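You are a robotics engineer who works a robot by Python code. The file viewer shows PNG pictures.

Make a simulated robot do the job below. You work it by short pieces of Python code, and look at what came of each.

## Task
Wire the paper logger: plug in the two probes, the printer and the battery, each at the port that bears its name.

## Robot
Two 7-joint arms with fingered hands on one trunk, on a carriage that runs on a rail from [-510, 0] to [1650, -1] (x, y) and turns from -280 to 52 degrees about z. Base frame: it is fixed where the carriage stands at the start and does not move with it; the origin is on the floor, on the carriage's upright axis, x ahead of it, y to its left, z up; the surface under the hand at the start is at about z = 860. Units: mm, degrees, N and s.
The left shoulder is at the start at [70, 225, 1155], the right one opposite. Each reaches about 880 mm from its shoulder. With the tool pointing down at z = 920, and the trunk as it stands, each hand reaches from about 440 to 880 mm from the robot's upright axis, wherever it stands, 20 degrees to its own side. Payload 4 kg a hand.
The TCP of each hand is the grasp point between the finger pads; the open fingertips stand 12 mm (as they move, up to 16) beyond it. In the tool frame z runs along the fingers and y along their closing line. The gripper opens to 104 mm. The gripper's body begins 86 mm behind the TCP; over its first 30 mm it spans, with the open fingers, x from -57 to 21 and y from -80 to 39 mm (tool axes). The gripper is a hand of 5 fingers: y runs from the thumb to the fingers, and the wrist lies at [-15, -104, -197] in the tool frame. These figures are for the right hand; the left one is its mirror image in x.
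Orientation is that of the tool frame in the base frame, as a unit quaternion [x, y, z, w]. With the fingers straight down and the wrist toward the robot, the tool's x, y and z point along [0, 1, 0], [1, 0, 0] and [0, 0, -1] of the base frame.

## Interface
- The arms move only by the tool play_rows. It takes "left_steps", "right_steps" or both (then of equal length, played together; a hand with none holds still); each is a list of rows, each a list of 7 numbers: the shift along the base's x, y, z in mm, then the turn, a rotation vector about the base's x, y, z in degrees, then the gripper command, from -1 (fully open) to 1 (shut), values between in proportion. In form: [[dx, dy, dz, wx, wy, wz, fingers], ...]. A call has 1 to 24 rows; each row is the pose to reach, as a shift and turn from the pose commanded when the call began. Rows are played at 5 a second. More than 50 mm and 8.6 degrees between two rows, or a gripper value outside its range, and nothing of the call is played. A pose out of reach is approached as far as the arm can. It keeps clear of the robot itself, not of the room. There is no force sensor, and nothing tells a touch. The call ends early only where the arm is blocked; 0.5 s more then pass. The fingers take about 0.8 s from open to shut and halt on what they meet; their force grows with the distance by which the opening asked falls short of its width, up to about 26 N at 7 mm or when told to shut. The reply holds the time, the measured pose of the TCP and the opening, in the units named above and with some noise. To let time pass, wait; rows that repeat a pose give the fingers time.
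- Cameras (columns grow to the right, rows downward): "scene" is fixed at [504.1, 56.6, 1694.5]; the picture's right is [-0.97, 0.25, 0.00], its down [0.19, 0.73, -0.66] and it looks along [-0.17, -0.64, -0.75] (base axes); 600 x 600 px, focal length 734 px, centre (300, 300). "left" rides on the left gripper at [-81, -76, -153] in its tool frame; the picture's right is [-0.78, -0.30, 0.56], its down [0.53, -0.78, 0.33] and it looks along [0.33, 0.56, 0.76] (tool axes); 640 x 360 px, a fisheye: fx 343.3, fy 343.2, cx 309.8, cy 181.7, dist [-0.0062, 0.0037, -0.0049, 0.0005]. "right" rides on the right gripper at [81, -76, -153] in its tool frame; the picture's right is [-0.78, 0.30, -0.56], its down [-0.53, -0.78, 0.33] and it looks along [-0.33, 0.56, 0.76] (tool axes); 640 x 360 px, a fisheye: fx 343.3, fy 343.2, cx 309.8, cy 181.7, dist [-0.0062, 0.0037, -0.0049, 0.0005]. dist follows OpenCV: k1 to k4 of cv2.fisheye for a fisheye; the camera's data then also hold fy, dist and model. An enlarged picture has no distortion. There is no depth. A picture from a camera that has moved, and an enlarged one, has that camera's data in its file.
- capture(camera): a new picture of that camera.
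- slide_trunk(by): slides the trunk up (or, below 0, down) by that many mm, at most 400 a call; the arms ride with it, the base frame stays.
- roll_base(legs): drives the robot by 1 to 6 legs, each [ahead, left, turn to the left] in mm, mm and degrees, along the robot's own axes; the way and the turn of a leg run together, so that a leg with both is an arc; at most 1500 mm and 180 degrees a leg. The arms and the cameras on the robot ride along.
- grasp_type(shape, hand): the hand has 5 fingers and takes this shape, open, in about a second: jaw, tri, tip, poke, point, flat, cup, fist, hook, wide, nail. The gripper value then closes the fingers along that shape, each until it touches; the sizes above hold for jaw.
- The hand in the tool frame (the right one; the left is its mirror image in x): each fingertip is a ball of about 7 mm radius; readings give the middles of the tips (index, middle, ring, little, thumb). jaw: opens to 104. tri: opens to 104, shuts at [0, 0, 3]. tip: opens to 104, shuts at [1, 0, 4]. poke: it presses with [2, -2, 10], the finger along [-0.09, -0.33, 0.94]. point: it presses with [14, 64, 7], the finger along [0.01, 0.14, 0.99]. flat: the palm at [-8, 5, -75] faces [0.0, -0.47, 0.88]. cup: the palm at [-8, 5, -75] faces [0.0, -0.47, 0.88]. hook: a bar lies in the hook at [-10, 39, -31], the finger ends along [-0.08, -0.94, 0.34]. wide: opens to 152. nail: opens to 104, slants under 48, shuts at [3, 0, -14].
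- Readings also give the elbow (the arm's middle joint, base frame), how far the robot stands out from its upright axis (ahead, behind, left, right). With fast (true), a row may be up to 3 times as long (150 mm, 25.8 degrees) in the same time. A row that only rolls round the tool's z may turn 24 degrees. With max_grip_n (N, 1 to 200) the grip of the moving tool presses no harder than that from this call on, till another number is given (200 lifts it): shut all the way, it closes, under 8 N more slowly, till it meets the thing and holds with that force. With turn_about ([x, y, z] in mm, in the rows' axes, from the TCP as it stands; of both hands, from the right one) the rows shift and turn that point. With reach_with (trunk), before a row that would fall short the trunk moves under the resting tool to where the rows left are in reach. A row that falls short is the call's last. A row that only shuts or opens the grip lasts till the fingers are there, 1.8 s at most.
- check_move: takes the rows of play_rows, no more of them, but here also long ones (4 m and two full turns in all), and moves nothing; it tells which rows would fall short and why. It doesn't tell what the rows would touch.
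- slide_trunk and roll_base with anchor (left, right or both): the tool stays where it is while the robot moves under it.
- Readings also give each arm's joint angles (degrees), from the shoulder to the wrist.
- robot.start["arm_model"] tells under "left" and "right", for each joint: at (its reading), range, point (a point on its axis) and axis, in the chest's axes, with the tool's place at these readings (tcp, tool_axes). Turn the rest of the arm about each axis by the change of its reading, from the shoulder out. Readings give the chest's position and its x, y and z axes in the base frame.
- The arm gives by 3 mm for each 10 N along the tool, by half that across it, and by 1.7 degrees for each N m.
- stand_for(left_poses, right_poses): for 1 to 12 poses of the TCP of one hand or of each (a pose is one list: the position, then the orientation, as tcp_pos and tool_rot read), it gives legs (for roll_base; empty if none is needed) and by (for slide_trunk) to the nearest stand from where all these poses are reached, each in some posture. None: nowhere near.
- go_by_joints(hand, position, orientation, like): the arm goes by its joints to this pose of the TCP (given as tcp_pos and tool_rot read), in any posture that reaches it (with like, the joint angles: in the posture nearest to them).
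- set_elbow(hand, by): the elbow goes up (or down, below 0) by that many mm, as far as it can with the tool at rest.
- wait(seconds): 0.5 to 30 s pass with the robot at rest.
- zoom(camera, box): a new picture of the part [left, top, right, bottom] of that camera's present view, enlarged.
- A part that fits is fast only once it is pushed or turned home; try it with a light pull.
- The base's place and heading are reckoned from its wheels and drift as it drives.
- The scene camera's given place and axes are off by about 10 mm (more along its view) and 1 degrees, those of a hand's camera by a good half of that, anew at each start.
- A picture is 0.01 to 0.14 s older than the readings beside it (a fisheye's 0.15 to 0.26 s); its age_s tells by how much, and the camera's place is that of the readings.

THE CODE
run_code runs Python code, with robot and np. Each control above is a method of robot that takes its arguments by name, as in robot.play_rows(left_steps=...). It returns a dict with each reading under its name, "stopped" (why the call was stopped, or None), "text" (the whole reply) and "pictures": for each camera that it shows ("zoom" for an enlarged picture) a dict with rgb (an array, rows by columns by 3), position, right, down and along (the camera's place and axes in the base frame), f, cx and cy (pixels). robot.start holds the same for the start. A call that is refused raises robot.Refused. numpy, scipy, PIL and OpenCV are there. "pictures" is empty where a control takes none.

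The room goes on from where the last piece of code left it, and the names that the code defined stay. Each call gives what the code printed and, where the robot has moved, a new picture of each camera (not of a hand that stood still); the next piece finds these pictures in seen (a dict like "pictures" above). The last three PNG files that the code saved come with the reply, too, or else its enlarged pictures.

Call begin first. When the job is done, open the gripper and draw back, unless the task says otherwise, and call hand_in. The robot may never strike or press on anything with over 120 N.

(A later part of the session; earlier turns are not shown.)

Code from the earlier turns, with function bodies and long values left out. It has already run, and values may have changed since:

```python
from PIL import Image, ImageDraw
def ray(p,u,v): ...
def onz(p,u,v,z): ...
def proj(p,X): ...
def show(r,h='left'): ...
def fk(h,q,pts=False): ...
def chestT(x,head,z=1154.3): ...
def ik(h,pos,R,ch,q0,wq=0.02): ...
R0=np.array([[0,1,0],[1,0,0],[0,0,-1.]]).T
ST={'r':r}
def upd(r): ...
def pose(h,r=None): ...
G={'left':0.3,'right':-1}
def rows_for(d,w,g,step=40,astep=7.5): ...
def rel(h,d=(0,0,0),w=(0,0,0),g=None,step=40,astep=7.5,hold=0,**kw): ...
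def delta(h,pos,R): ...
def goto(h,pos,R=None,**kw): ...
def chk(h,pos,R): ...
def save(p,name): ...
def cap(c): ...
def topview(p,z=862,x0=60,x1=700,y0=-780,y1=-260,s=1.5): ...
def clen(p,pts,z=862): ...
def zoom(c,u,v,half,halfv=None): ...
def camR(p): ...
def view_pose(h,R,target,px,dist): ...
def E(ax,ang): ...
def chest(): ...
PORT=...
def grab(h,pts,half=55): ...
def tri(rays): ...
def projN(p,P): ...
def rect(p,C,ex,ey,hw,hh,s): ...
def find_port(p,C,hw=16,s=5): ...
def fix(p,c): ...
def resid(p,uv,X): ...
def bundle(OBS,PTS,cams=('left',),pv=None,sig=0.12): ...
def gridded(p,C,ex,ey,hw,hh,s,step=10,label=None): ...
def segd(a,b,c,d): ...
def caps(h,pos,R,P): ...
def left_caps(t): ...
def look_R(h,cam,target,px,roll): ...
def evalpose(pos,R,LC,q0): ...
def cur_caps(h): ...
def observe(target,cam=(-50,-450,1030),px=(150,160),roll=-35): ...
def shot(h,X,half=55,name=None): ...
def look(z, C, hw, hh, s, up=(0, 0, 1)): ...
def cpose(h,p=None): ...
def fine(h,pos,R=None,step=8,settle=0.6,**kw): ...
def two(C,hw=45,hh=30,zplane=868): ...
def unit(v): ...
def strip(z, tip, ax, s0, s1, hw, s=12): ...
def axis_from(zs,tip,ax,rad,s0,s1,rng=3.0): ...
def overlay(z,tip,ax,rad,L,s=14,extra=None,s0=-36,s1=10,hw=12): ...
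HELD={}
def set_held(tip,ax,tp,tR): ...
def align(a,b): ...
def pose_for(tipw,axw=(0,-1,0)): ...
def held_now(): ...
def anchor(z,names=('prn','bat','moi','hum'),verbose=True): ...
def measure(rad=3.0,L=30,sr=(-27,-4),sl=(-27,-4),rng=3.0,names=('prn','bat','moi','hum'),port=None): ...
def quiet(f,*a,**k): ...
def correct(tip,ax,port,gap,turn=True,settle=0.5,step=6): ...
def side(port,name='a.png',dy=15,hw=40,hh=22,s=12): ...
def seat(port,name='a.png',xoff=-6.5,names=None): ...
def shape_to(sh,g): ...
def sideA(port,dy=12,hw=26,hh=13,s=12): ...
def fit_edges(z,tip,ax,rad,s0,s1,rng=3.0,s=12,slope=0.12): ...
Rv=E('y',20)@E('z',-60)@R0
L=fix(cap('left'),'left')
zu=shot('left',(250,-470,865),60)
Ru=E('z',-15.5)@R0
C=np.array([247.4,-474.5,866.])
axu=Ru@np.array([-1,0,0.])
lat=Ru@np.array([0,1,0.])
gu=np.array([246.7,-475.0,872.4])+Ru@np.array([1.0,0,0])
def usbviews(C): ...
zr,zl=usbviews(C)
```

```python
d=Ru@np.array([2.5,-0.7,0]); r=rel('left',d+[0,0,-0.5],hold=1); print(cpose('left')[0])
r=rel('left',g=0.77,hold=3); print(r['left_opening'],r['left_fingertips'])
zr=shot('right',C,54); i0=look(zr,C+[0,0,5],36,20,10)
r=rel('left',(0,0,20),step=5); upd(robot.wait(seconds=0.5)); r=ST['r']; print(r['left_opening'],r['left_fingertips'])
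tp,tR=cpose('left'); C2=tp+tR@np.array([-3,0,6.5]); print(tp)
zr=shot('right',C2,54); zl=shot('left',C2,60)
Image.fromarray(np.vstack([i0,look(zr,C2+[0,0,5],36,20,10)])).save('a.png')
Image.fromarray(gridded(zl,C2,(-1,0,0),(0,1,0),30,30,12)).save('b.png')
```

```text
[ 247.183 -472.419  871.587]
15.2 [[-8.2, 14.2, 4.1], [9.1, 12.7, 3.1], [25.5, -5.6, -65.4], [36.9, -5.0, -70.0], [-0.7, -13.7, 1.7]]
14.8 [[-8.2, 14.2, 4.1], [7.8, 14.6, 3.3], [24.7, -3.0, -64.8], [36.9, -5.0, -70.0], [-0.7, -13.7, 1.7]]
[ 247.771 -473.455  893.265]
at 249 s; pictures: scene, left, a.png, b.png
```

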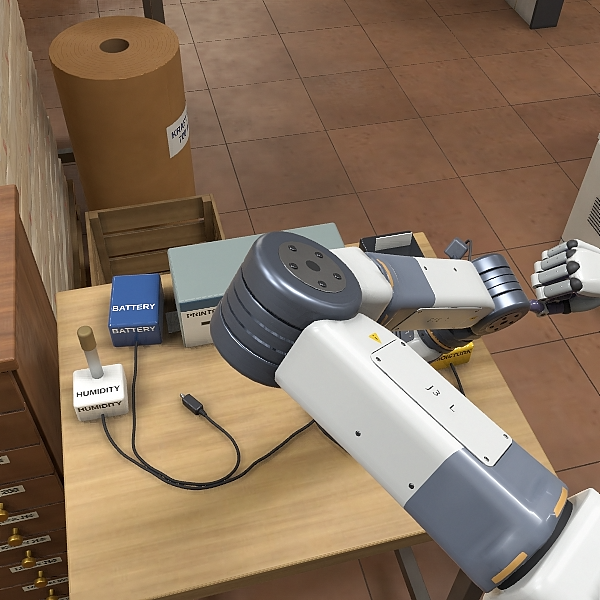

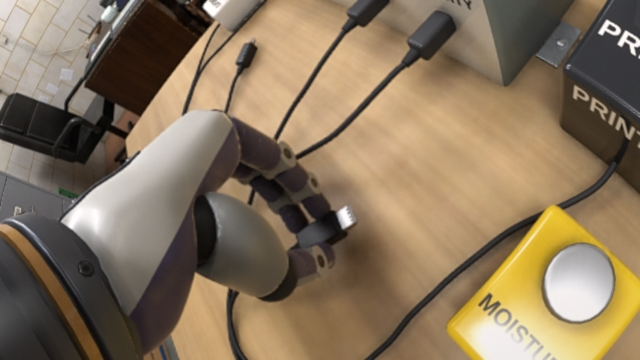

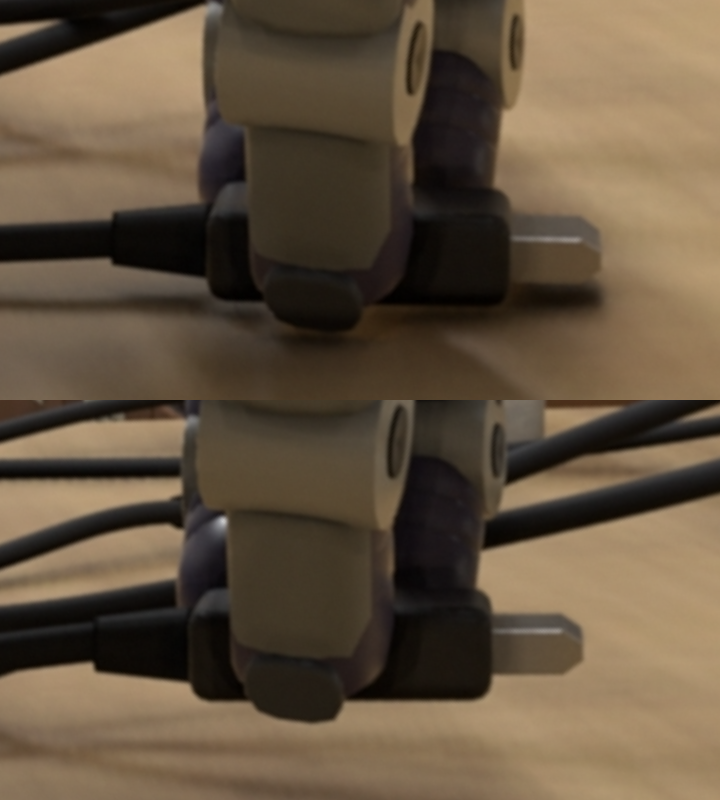

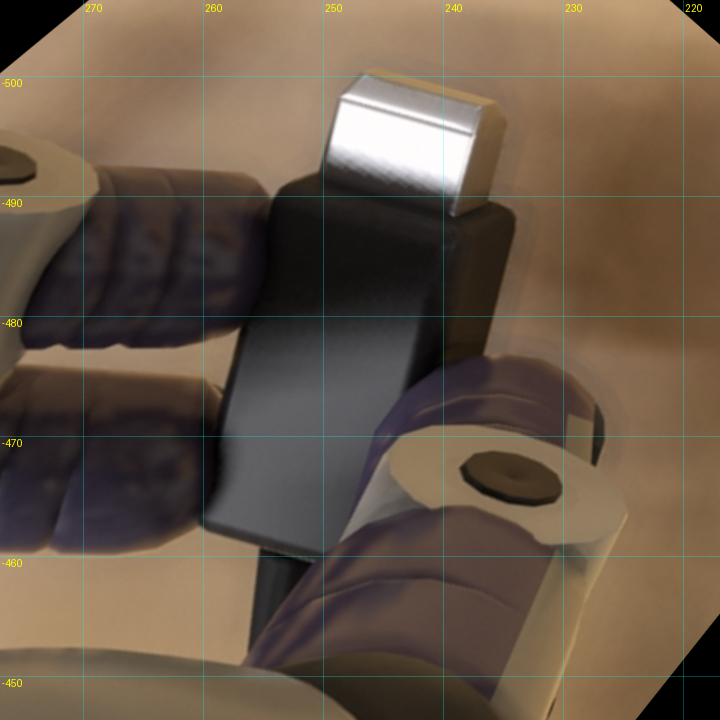

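```python
r=rel('left',(5,5,55),step=12); print(r['left_opening'])
r=rel('left',(100,-10,0),(0,0,8),step=14); print(r['left_opening'])
s1=cap('scene')
r=rel('left',(95,-30,-10),(0,0,7.5),step=14); print(r['left_opening'],cpose('left')[0])
BOX=[((240,-720,860),(485,-620,961)),((105,-725,860),(200,-618,948)),((80,-575,860),(168,-495,918)),((255,-620,860),(345,-560,920))]
def boxd(C):
    m=1e9
    for a,b,rad in C[:5]:
        for t in np.linspace(0,1,10):
            p=a+(b-a)*t
            for lo,hi in BOX: m=min(m,np.linalg.norm(np.maximum(np.maximum(np.array(lo)-p,p-np.array(hi)),0))-rad)
    return m
LC=left_caps(PORT['prn']+np.array([0,25,5]))
for cam in [(50,-480,1020),(80,-490,1030),(100,-490,1040)]:
  for roll in (-35,-60,-80):
    pos,R=look_R('right',np.array(cam,float),PORT['prn']+[0,10,0],(170,160),roll)
    o=evalpose(pos,R,LC,np.array(ST['r']['right_joint angles']))
    print(cam,roll,np.round(pos),'err %.0f mg %.0f left %.0f table %.0f trunk %.0f'%o[1:6],'box %.0f'%boxd(caps('right',pos,R,o[6])))
```

```text
14.8
14.8
14.8 [ 446.391 -507.345  936.012]
(50, -480, 1020) -35 [ 179. -613.  982.] err 0 mg 48 left 102 table 97 trunk 321 box 13
(50, -480, 1020) -60 [ 191. -606. 1017.] err 0 mg 48 left 72 table 135 trunk 321 box 53
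(50, -480, 1020) -80 [ 202. -590. 1040.] err 0 mg 47 left 51 table 135 trunk 317 box 81
(80, -490, 1030) -35 [ 207. -623.  985.] err 0 mg 43 left 76 table 105 trunk 318 box 17
(80, -490, 1030) -60 [ 221. -616. 1020.] err 0 mg 42 left 42 table 143 trunk 319 box 55
(80, -490, 1030) -80 [ 233. -600. 1043.] err 0 mg 41 left 19 table 145 trunk 314 box 74
(100, -490, 1040) -35 [ 223. -624.  989.] err 0 mg 40 left 60 table 110 trunk 315 box 22
(100, -490, 1040) -60 [ 238. -618. 1023.] err 0 mg 39 left 24 table 147 trunk 313 box 52
(100, -490, 1040) -80 [ 251. -603. 1046.] err 0 mg 37 left -1 table 155 trunk 307 box 74
at 254 s; pictures: scene, left
```

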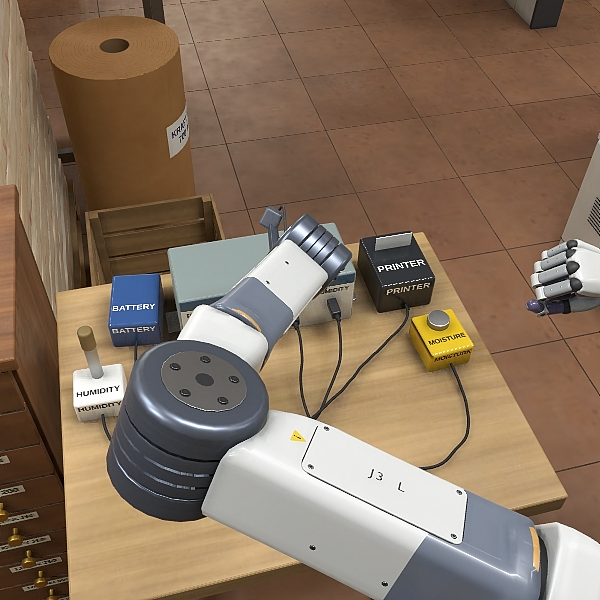

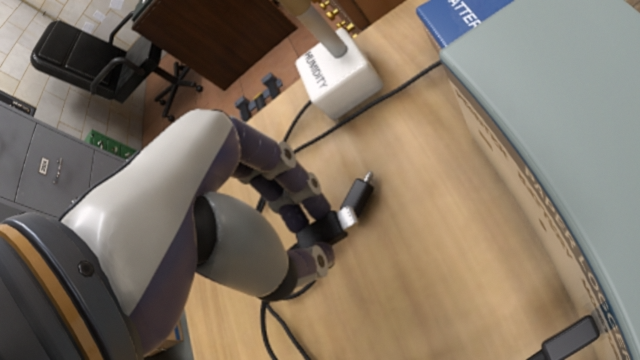

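```python
r=rel('right',(0,0,70))
observe(PORT['prn']+[0,10,0],cam=(50,-480,1020),px=(170,160),roll=-55)
HELD['tip']=np.array([-26.5,0,6.5]); HELD['ax']=np.array([-1.,0,0])
p,R=pose_for(PORT['prn']+[0,35,0]); fine('left',p,R,step=10,settle=0.7)
tip,ax,tp,tR=held_now()
zr=anchor(shot('right',tip+ax*5,54),('prn','bat')); zl=shot('left',tip-ax*14,55)
# wire model in the plug frame: (forward, toward +X of the base, up)
def usb_edges():
    Ed=[]
    def add(a,b,n1,n2,w): Ed.append((np.array(a,float),np.array(b,float),unit(n1),unit(n2),w))
    for sl in(-1,1):
        for su in(-1,1):
            add((-8.5,6*sl,2.25*su),(-2,6*sl,2.25*su),(0,sl,0),(0,0,su),1)
            add((-2,6*sl,2.25*su),(0,5.1*sl,1.35*su),(.45,sl,0),(.45,0,su),1)
    for su in(-1,1):
        add((-2,-6,2.25*su),(-2,6,2.25*su),(0,0,su),(.45,0,su),.3)
        add((0,-5.1,1.35*su),(0,5.1,1.35*su),(1,0,0),(.45,0,su),1)
    for sl in(-1,1):
        add((0,5.1*sl,-1.35),(0,5.1*sl,1.35),(1,0,0),(.45,sl,0),1)
    return Ed
UE=usb_edges()
def body_sil(o,half=(15,8,4.5),r=1.5,c=-24):
    # outline of the rounded body seen from o (plug frame)
    Ed=[]; h=np.array(half)-r; C=np.array([c,0,0.])
    for k in range(3):
        i,j=[m for m in range(3) if m!=k]
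        for si in(-1,1):
            for sj in(-1,1):
                m=C.copy(); m[i]+=si*h[i]; m[j]+=sj*h[j]; v=o-m
                if (v[i]*si>0)==(v[j]*sj>0): continue
                n=np.zeros(3); n[i]=si*abs(v[j]); n[j]=sj*abs(v[i]); n=unit(n); e=np.zeros(3); e[k]=h[k]
                Ed.append((m+n*r-e,m+n*r+e))
    return Ed
def draw_usb(z,T,Rp,hw=30,hh=16,s=14,up=(0,0,1),off=-12):
    C=T+Rp[:,0]*off; d=unit(C-z['position']); ex=unit(np.cross(d,up)); ey=np.cross(d,ex)
    im,_=rect(z,C,ex,ey,hw,hh,s); I=Image.fromarray(np.clip(im*1.35,0,255).astype(np.uint8)); D=ImageDraw.Draw(I,'RGBA'); o=z['position']
    def px(X):
        W=T+Rp@X; W=o+(W-o)*((C-o)@d)/((W-o)@d); return (((W-C)@ex+hw)*s,((W-C)@ey+hh)*s)
    ol=Rp.T@(o-T)
    for a,b,n1,n2,w in UE:
        if (ol-a)@n1>0 or (ol-a)@n2>0: D.line([px(a),px(b)],fill=(255,0,0,170))
    for a,b in body_sil(ol): D.line([px(a),px(b)],fill=(0,255,0,140))
    return np.asarray(I)
Rp=tR@np.array([[-1,0,0],[0,1,0],[0,0,-1.]]).T
print(Rp,np.linalg.det(Rp))
Image.fromarray(np.vstack([draw_usb(zr,tip,Rp),draw_usb(zl,tip,Rp,up=(1,0,0))])).save('a.png')
```

```text
obs [ 188. -609. 1011.] err 0 mg 48 left 112 table 128 trunk 322
at [ 451.817 -560.858  916.593] err [ 1.617 -2.458 -0.207] [-0.465 -0.152  0.09 ] open 14.8
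anchor [('prn', [0.59, -1.69]), ('bat', [0.79, -1.83])] after 0.14
[[ 0.002  1.    -0.003]
 [-1.     0.002  0.008]
 [ 0.008  0.003  1.   ]] 1.0000000000000002
at 259 s; pictures: scene, right, left, a.png
```

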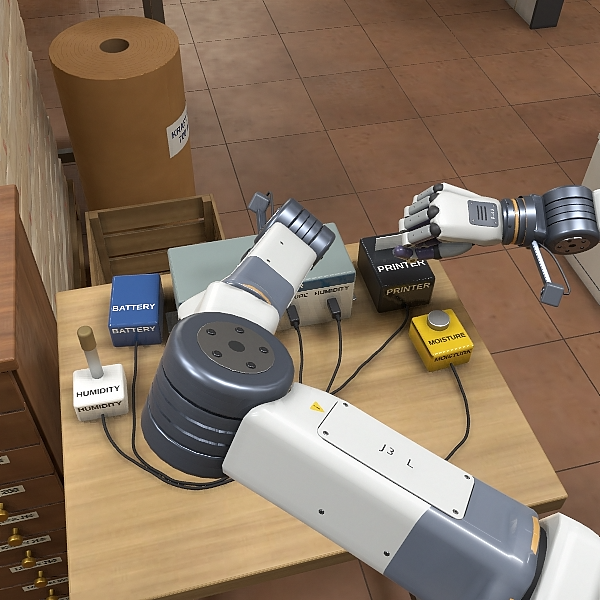

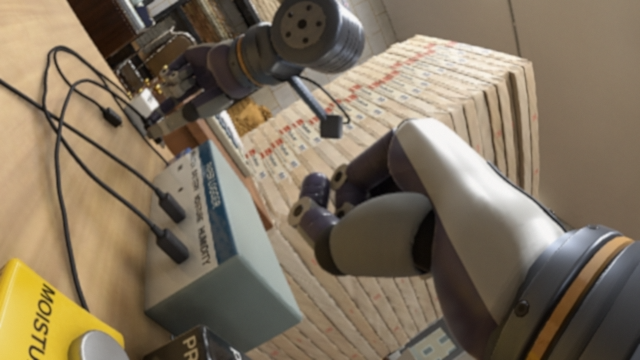

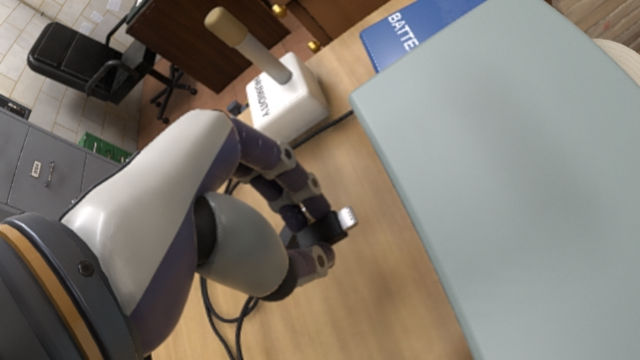

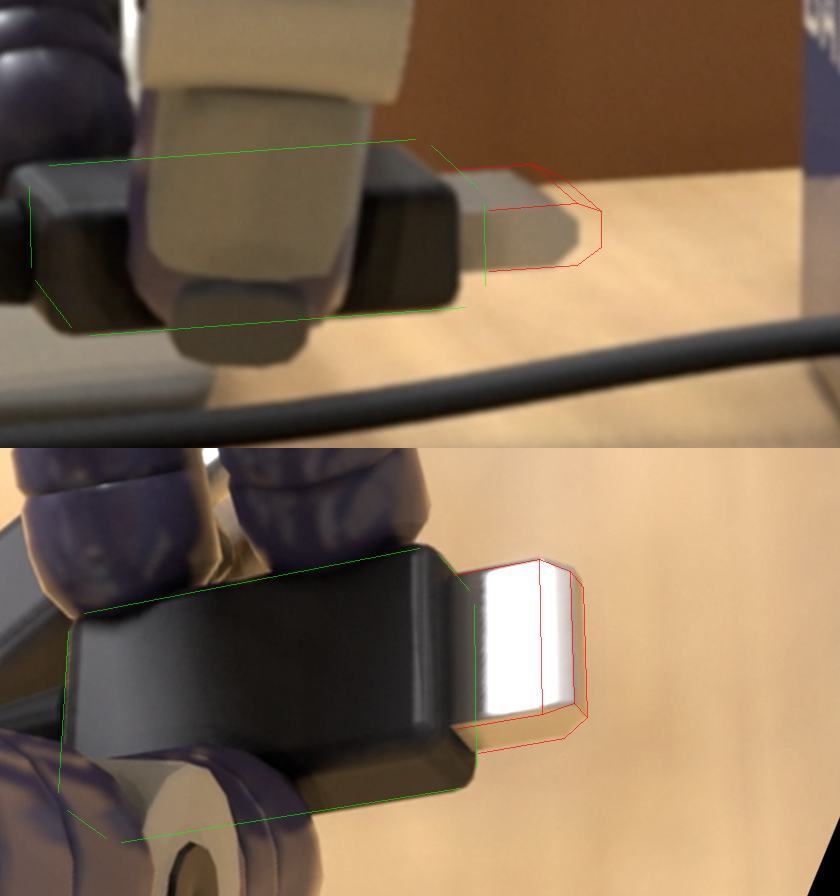

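```python
print(tip)
r=rel('left',(-1.2,-28.5,0.2),step=8); upd(robot.wait(seconds=0.6))
def port_view(z,port,T,Rp,hw=22,hh=11,s=22,draw=True):
    C=PORT[port]+np.array([0,5,0]); d=unit(C-z['position']); ex=unit(np.cross(d,(0,0,1))); ey=np.cross(d,ex); o=z['position']
    im,_=rect(z,C,ex,ey,hw,hh,s); im=im.astype(float); lo,hi=np.percentile(im,1),np.percentile(im,99.5)
    im=np.clip((im-lo)/(hi-lo)*255,0,255).astype(np.uint8); I=Image.fromarray(im); D=ImageDraw.Draw(I,'RGBA')
    def px(W):
        W=o+(W-o)*((C-o)@d)/((W-o)@d); return (((W-C)@ex+hw)*s,((W-C)@ey+hh)*s)
    if port=='prn':
        for mir,col in ((0,(255,0,0,200)),(1,(0,255,255,200))):
            f=lambda X:(lambda W:np.array([W[0],2*PORT[port][1]-W[1],W[2]]) if mir else W)(T+Rp@X)
            oo=np.array([o[0],2*PORT[port][1]-o[1],o[2]]) if mir else o; ol=Rp.T@(oo-T)
            for a,b,n1,n2,w in UE:
                if (ol-a)@n1>0 or (ol-a)@n2>0: D.line([px(f(a)),px(f(b))],fill=col)
        cs=[PORT[port]+np.array([a*6.55,0,b*2.85]) for a,b in((1,1),(1,-1),(-1,-1),(-1,1),(1,1))]
        D.line([px(c) for c in cs],fill=(255,255,0,200))
    return np.vstack([im,np.asarray(I)])
def usb_now(names=('prn','bat'),dT=(0,0,0)):
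    tip,ax,tp,tR=held_now(); Rp=tR@np.array([[-1,0,0],[0,1,0],[0,0,-1.]]).T
    zr=anchor(shot('right',PORT['prn']+[0,8,0],54),names); zl=shot('left',tip-ax*20,55)
    print('tip',tip,'rel',tip-PORT['prn'],'open',ST['r']['left_opening'])
    Image.fromarray(port_view(zr,'prn',tip+dT,Rp)).save('a.png')
    Image.fromarray(draw_usb(zl,tip,Rp,up=(1,0,0),off=-20)).save('b.png')
    return zr,zl,tip,Rp
zr,zl,tip,Rp=usb_now()
```

```text
[ 451.875 -587.41   910.309]
anchor [('bat', [0.83, -2.01])] after 0.03
tip [ 449.653 -613.145  911.992] rel [-0.547  6.755  1.692] open 14.8
at 261 s; pictures: scene, left, a.png, b.png
```

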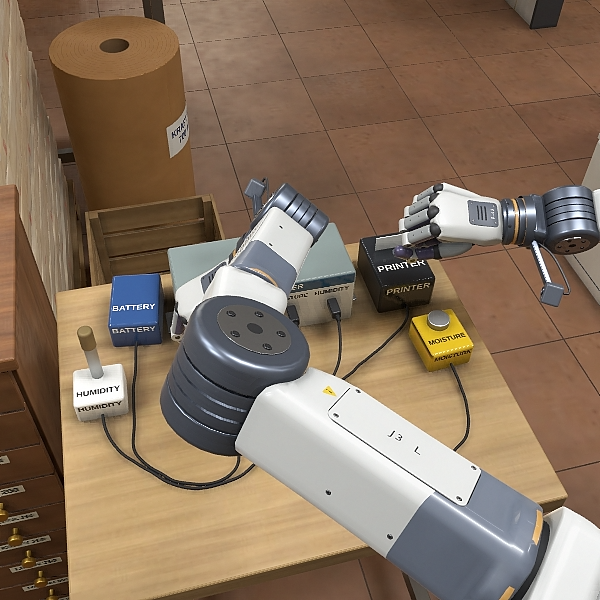

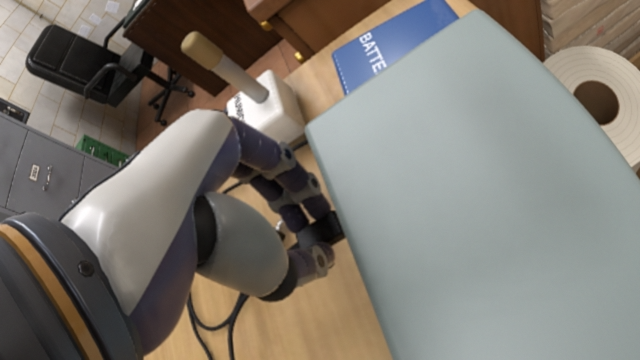

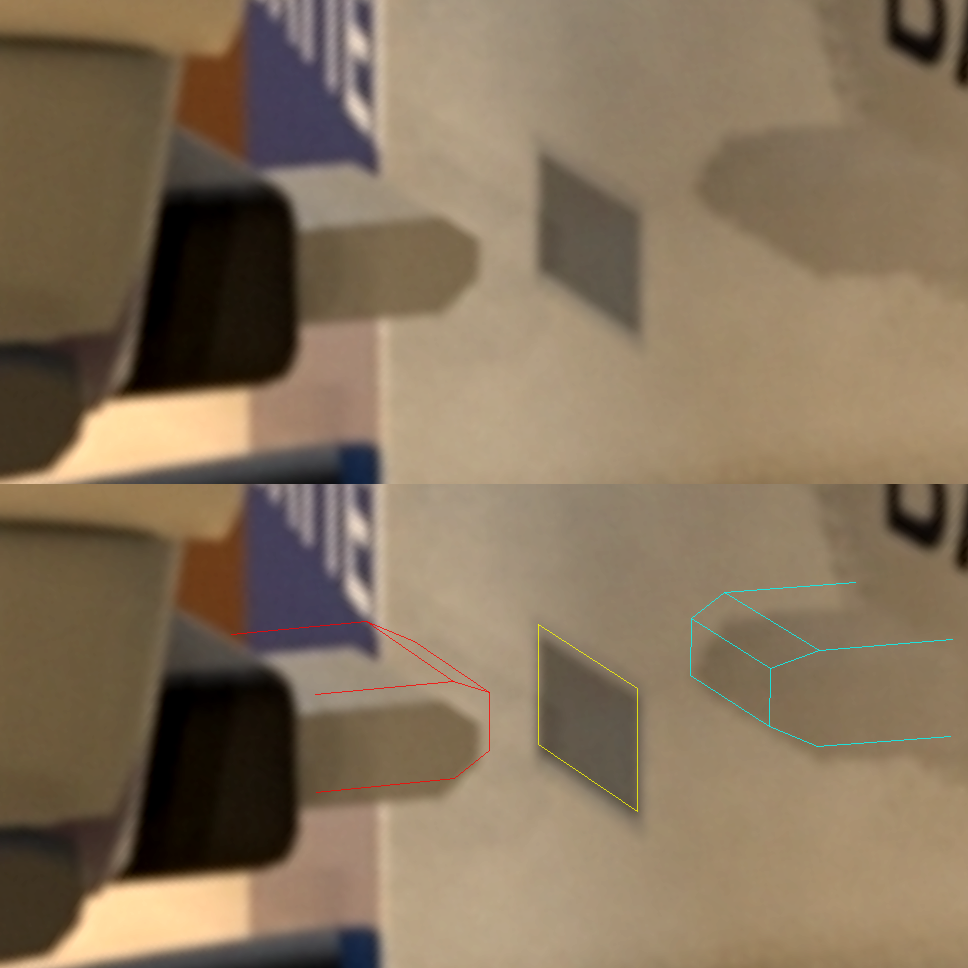

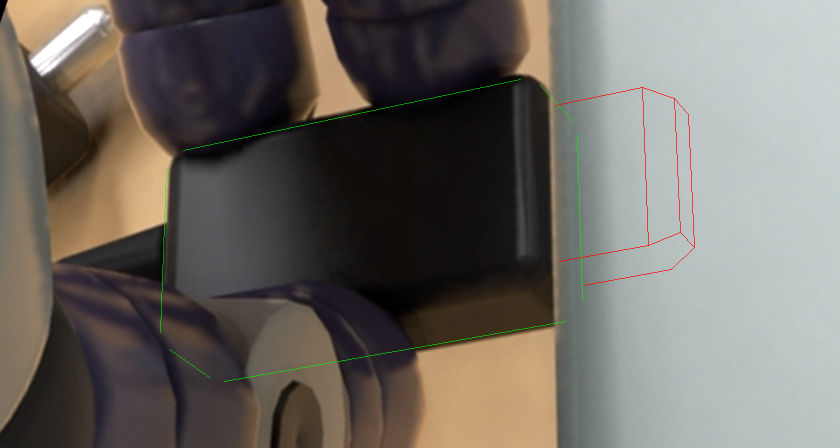

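```python
HELD['tip']=HELD['tip']+np.array([0.4,0.3,0.5])
r=rel('left',(0.1,-4.5,-1.0),step=3,hold=2)
zr,zl,tip,Rp=usb_now()
```

```text
anchor [('bat', [0.81, -1.91])] after 0.03
tip [ 450.477 -617.665  910.577] rel [0.277 2.235 0.277] open 14.8
at 262 s; pictures: scene, left, a.png, b.png
```

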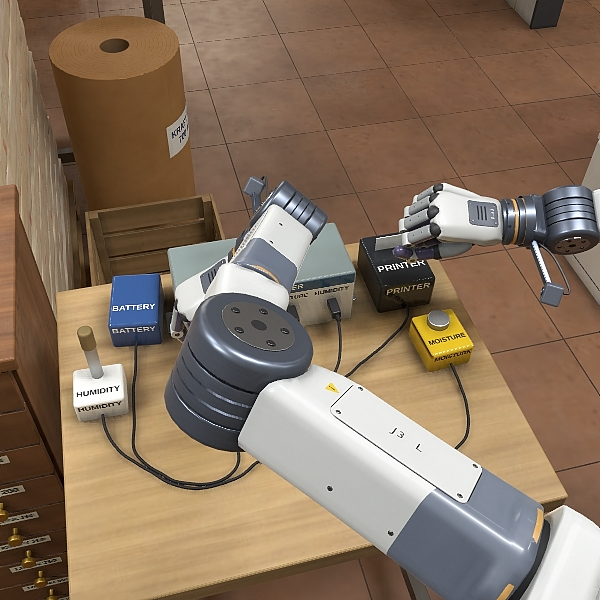

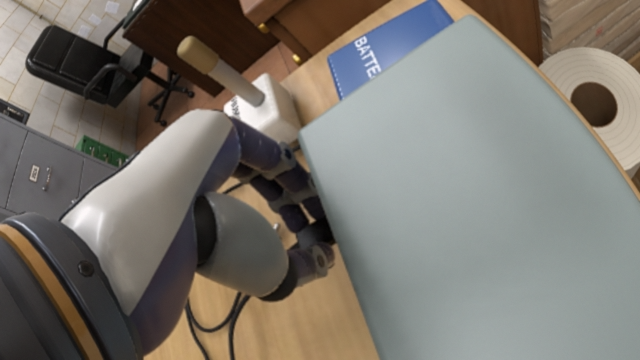

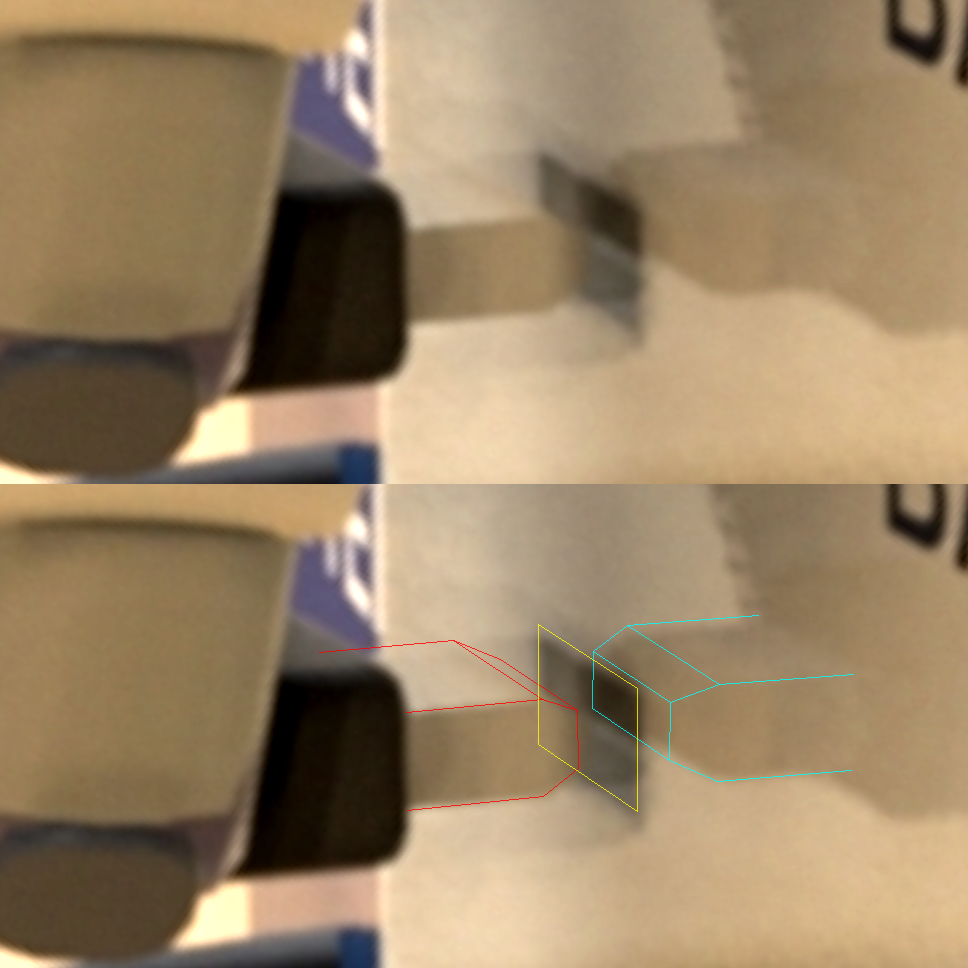

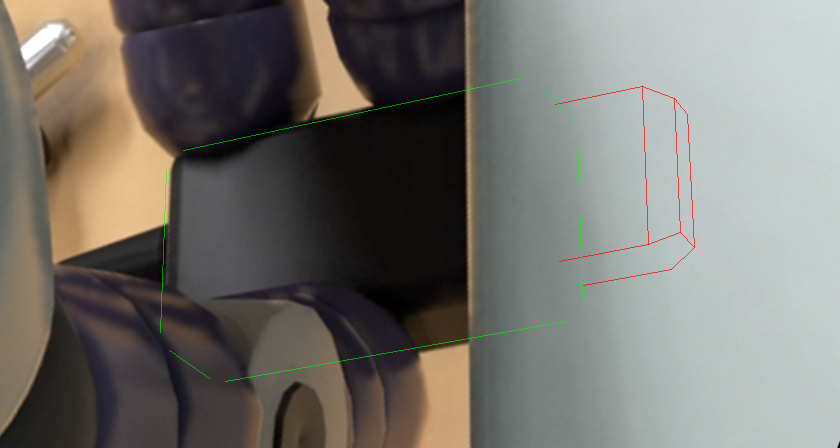

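```python
g=G['left']
r=upd(robot.play_rows(left_steps=[[-0.1,-1,-0.6,0,0,0,g],[-0.1,-3,-0.6,0,0,0,g],[-0.1,-5,-0.6,0,0,0,g],[-0.1,-7,-0.6,0,0,0,g],[-0.1,-7,-0.6,0,0,0,g]])); print(r['stopped'])
zr,zl,tip,Rp=usb_now()
```

```text
None
anchor [('bat', [-0.21, -1.28])] after 0.02
tip [ 451.845 -623.333  907.807] rel [ 1.645 -3.433 -2.493] open 14.8
at 263 s; pictures: scene, left, a.png, b.png
```

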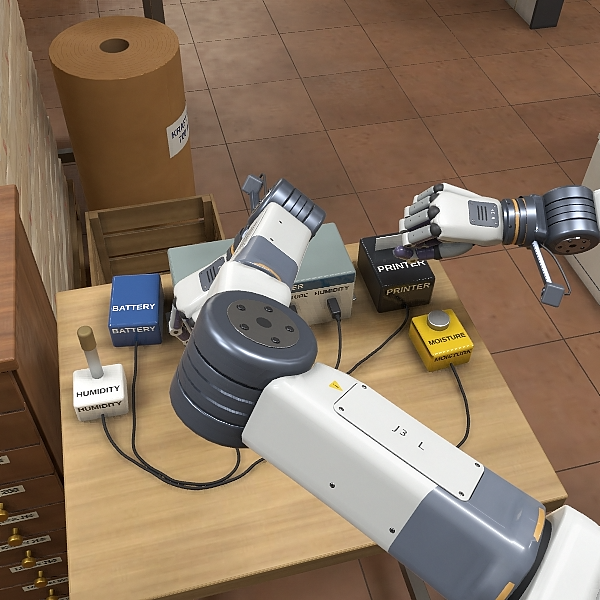

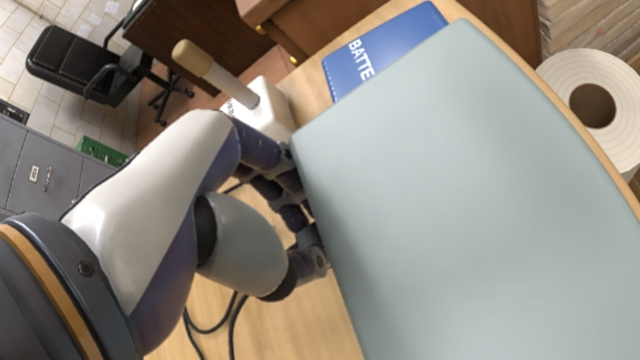

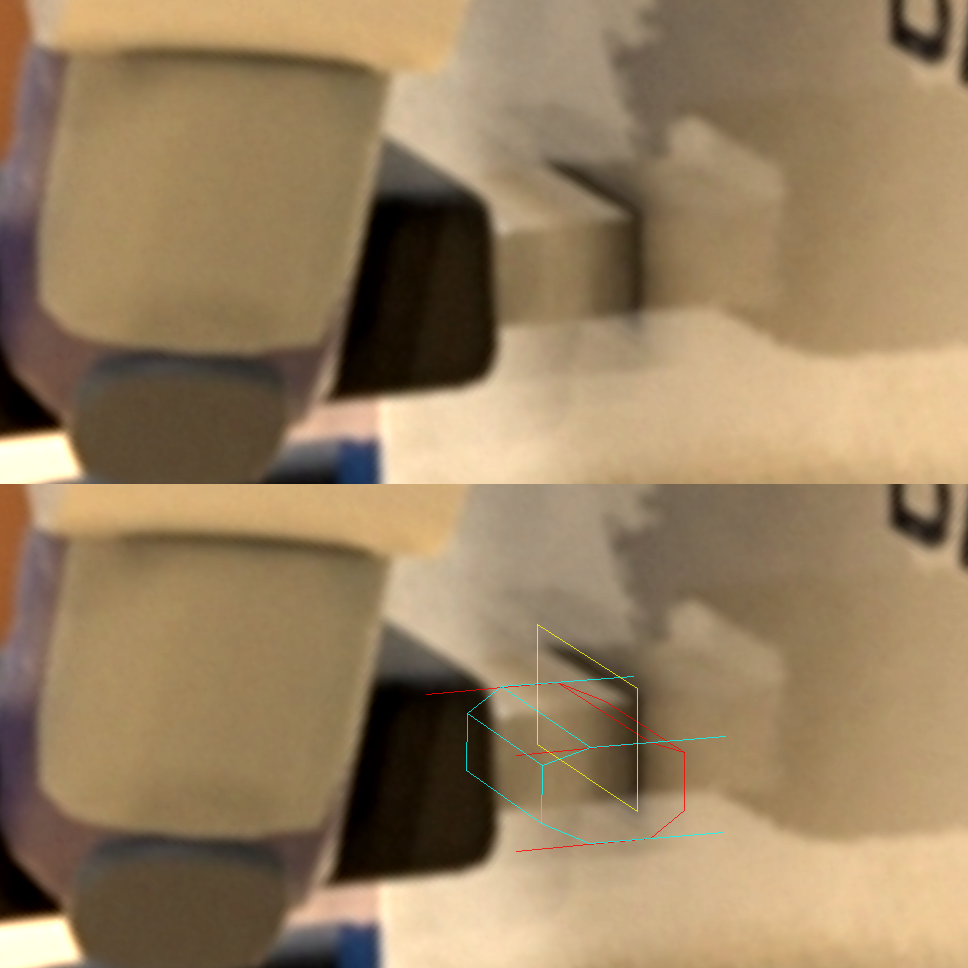

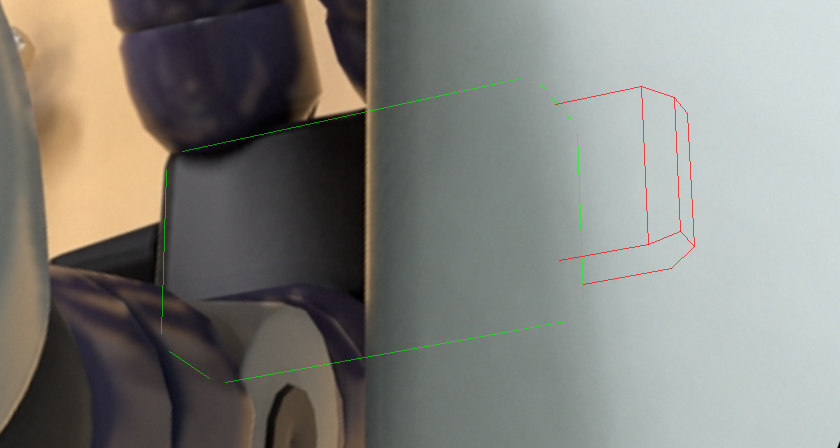

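```python
def usb_side(name='a.png'):
    zr=quiet(anchor,shot('right',PORT['prn']+[0,8,0],54),('bat',))
    C=PORT['prn']+np.array([0,14,0]); im=look(zr,C,32,13,15).astype(float); lo,hi=np.percentile(im,1),np.percentile(im,99.5)
    im=np.clip((im-lo)/(hi-lo)*255,0,255).astype(np.uint8)
    if name: Image.fromarray(im).save(name)
    return im
i0=usb_side(None)
r=rel('left',(0,-4,0.3),step=2,hold=1); print(r['stopped'],r['left_opening'],cpose('left')[0],r['left_fingertips'])
Image.fromarray(np.vstack([i0,usb_side(None)])).save('a.png')
```

```text
None 14.3 [ 449.212 -600.599  917.059] [[-8.2, 13.0, 4.3], [9.8, 14.3, 3.5], [24.7, -3.0, -64.8], [36.9, -5.0, -70.0], [0.8, -14.4, 2.2]]
at 264 s; pictures: scene, a.png
```

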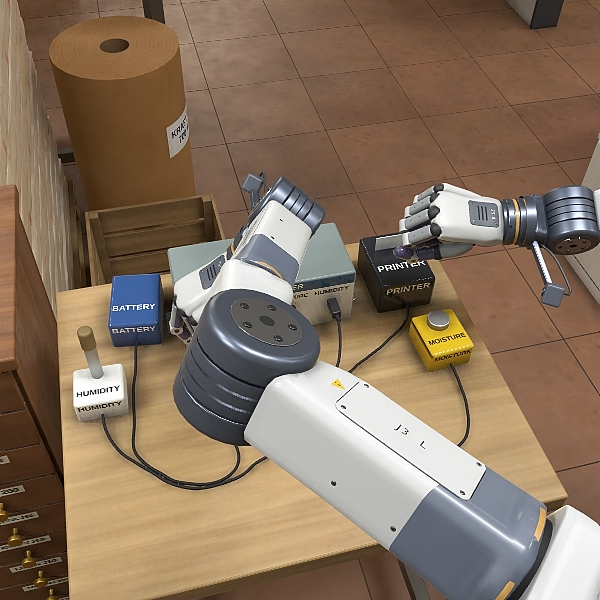

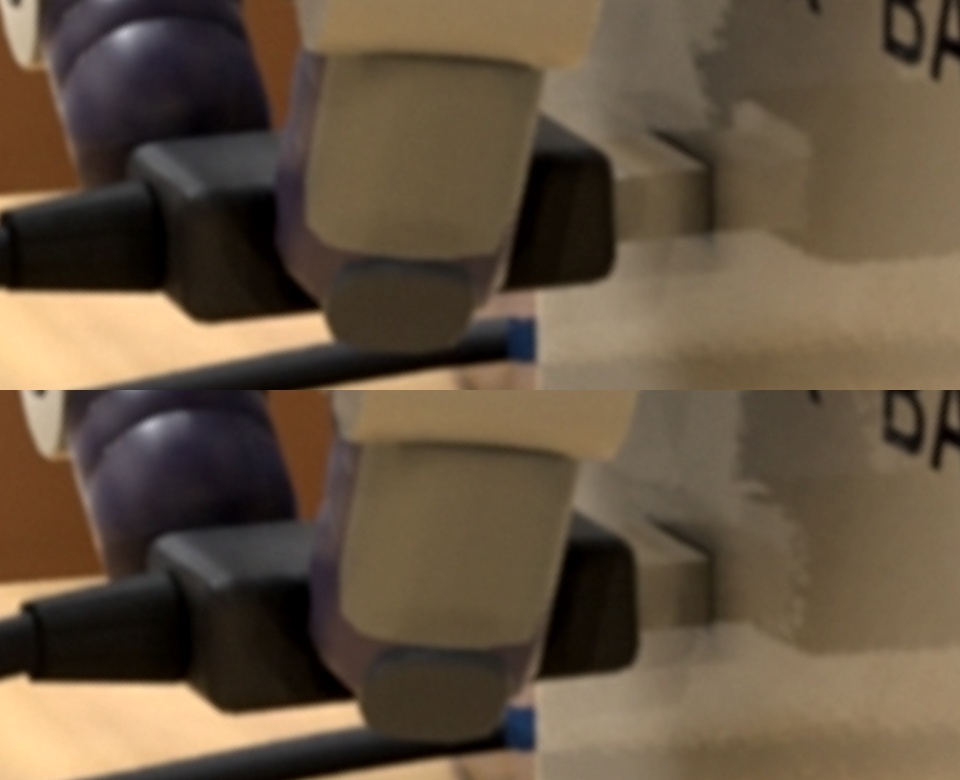

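```python
r=rel('left',g=1,hold=1,max_grip_n=15); print(r['left_opening']); i0=usb_side(None)
r=rel('left',(0,-5,0),step=2,hold=1); print(r['stopped'],r['left_opening'],cpose('left')[0],r['left_fingertips'])
Image.fromarray(np.vstack([i0,usb_side(None)])).save('a.png')
```

```text
13.2
None 12.6 [ 450.542 -602.808  917.025] [[-8.8, 11.2, 3.5], [8.5, 12.8, 4.4], [24.8, -4.6, -64.8], [36.9, -5.0, -70.0], [1.3, -14.4, 1.5]]
at 266 s; pictures: scene, a.png
```

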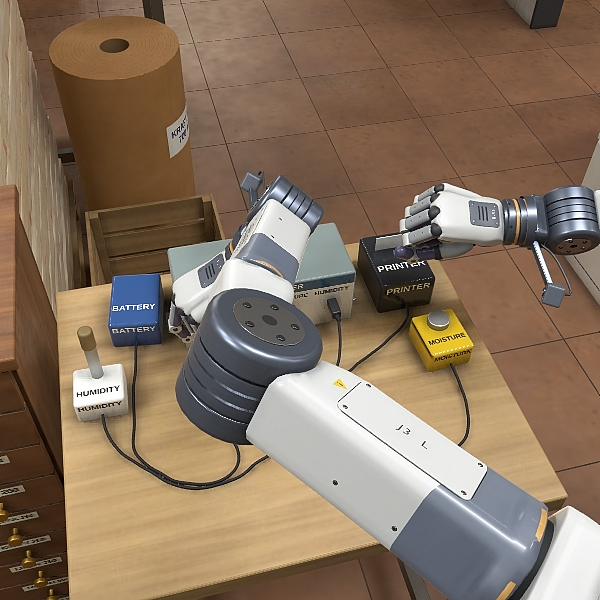

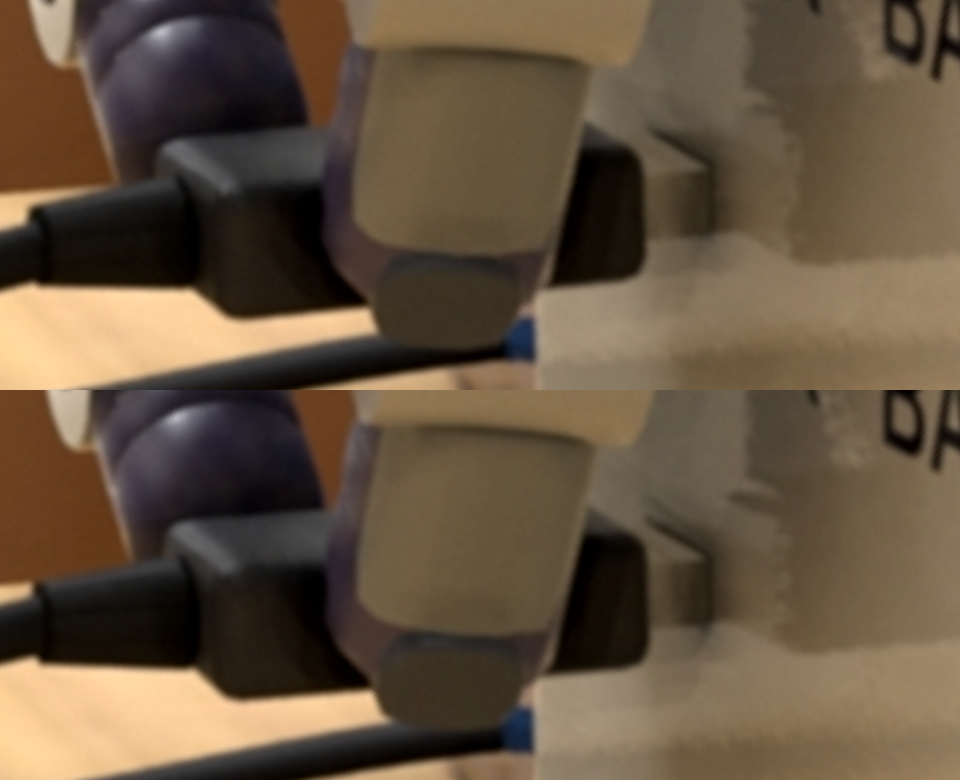

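```python
r=rel('left',(0,6,-0.5),step=3); print(cpose('left')[0]); i0=usb_side(None)
r=rel('left',g=0.5,hold=1,max_grip_n=200); print(cpose('left')[0]); i1=usb_side(None)
r=rel('left',(0,5,15),step=6); r=rel('left',(0,25,45),step=14); upd(robot.wait(seconds=0.5))
Image.fromarray(np.vstack([i0,i1,usb_side(None)])).save('b.png')
seat('prn',xoff=-8,names=['bat']);
```

```text
[ 449.337 -600.055  917.377]
[ 450.039 -601.45   916.615]
anchor [('bat', [0.21, -1.75])] after 0.02
at 271 s; pictures: scene, left, b.png, a.png
```

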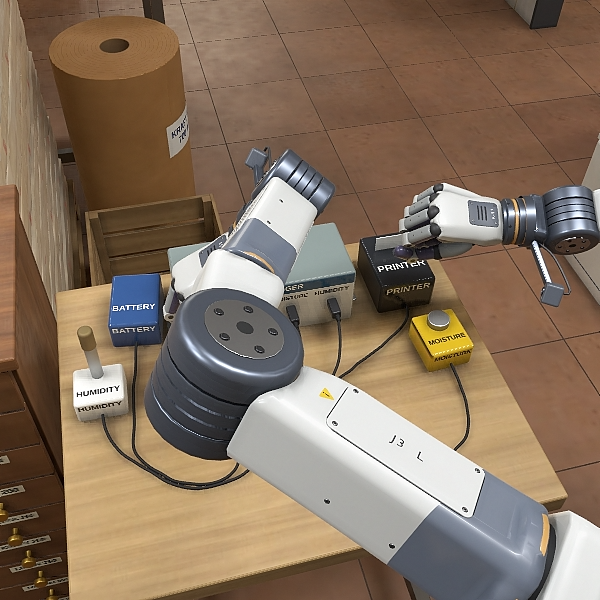

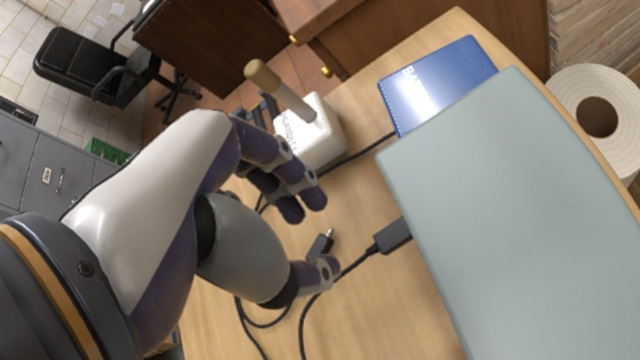

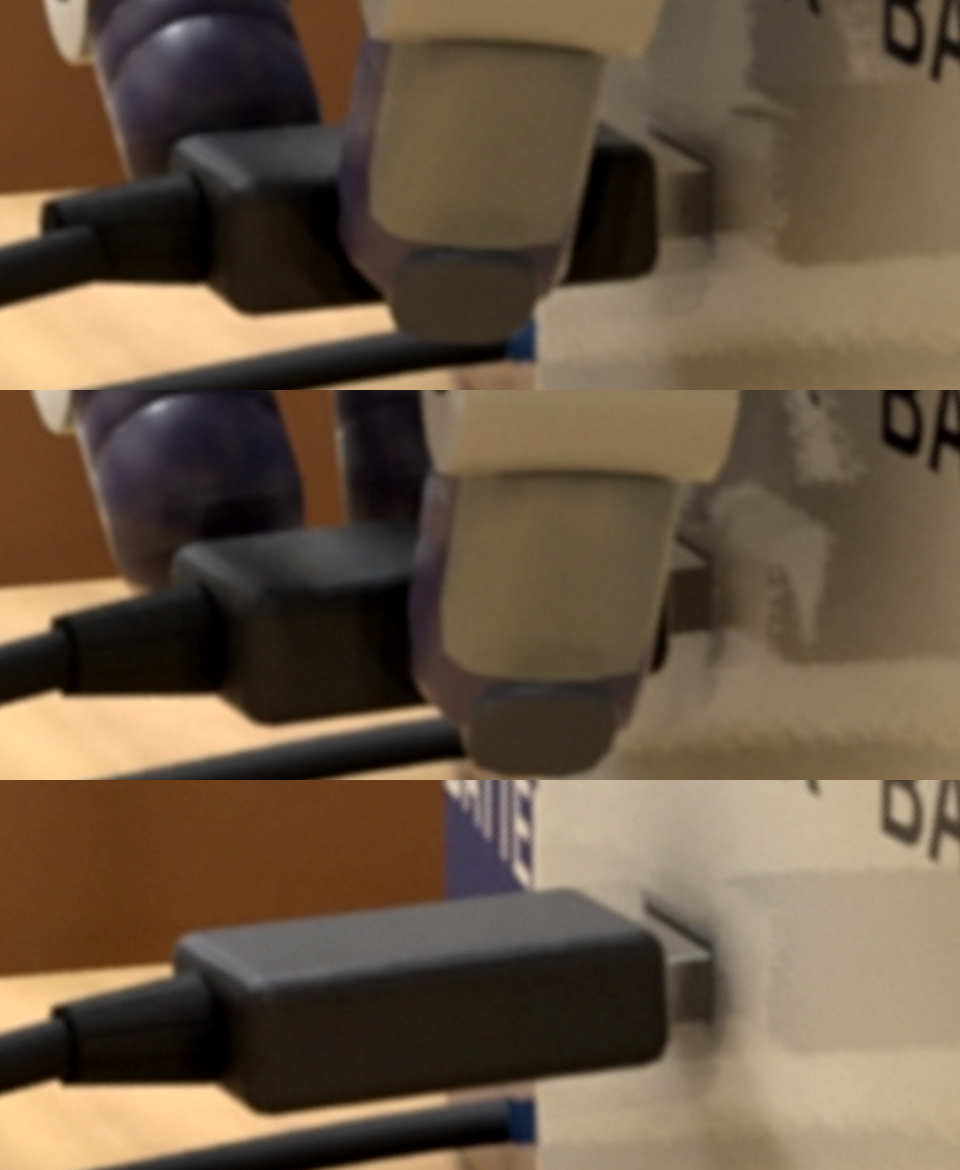

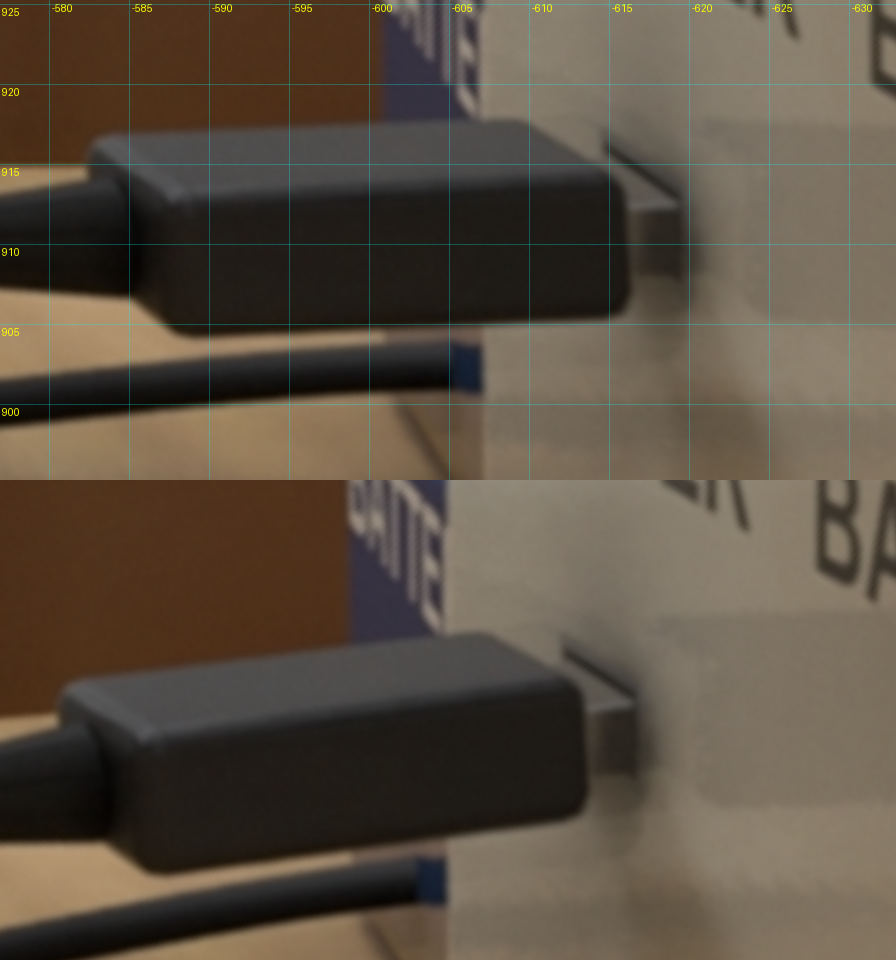

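```python
shape_to('tip',0.45)
fine('left',np.array([449.8,-595,935]),R0,step=12,settle=0.5)
fine('left',np.array([449.8,-595,913.0]),R0,step=7,settle=0.5)
ims=[]
r=rel('left',g=1,hold=2); print(r['left_opening'],cpose('left')[0]); ims.append(usb_side(None))
for d in (6,3,3):
    r=rel('left',(0,-d,0),step=3,hold=1); print(r['stopped'],r['left_opening'],cpose('left')[0],r['left_fingertips'][0],r['left_fingertips'][4]); ims.append(usb_side(None))
Image.fromarray(np.vstack([np.hstack(ims[:2]),np.hstack(ims[2:])])).resize((1440,585)).save('a.png')
```

```text
tip 28.8 [[0.3, 20.6, 4.1], [9.0, -3.6, -46.7], [24.9, -6.5, -54.6], [35.9, -8.5, -61.3], [1.5, -21.9, 3.0]]
at [ 447.729 -593.964  938.009] err [-2.071  1.036  3.009] [0.206 0.253 0.101] open 27.3
at [ 449.447 -596.132  913.19 ] err [-0.353 -1.132  0.19 ] [0.255 0.244 0.104] open 27.3
9.9 [ 449.573 -596.002  913.119]
None 9.5 [ 452.843 -598.099  913.253] [-1.5, 12.0, 4.3] [1.8, -13.2, 1.8]
None 9.5 [ 452.446 -599.886  912.597] [-1.5, 12.0, 4.3] [3.0, -12.9, 1.8]
None 9.5 [ 450.454 -602.325  912.324] [-0.4, 11.3, 4.2] [2.1, -14.2, 1.8]
at 282 s; pictures: scene, left, a.png
```

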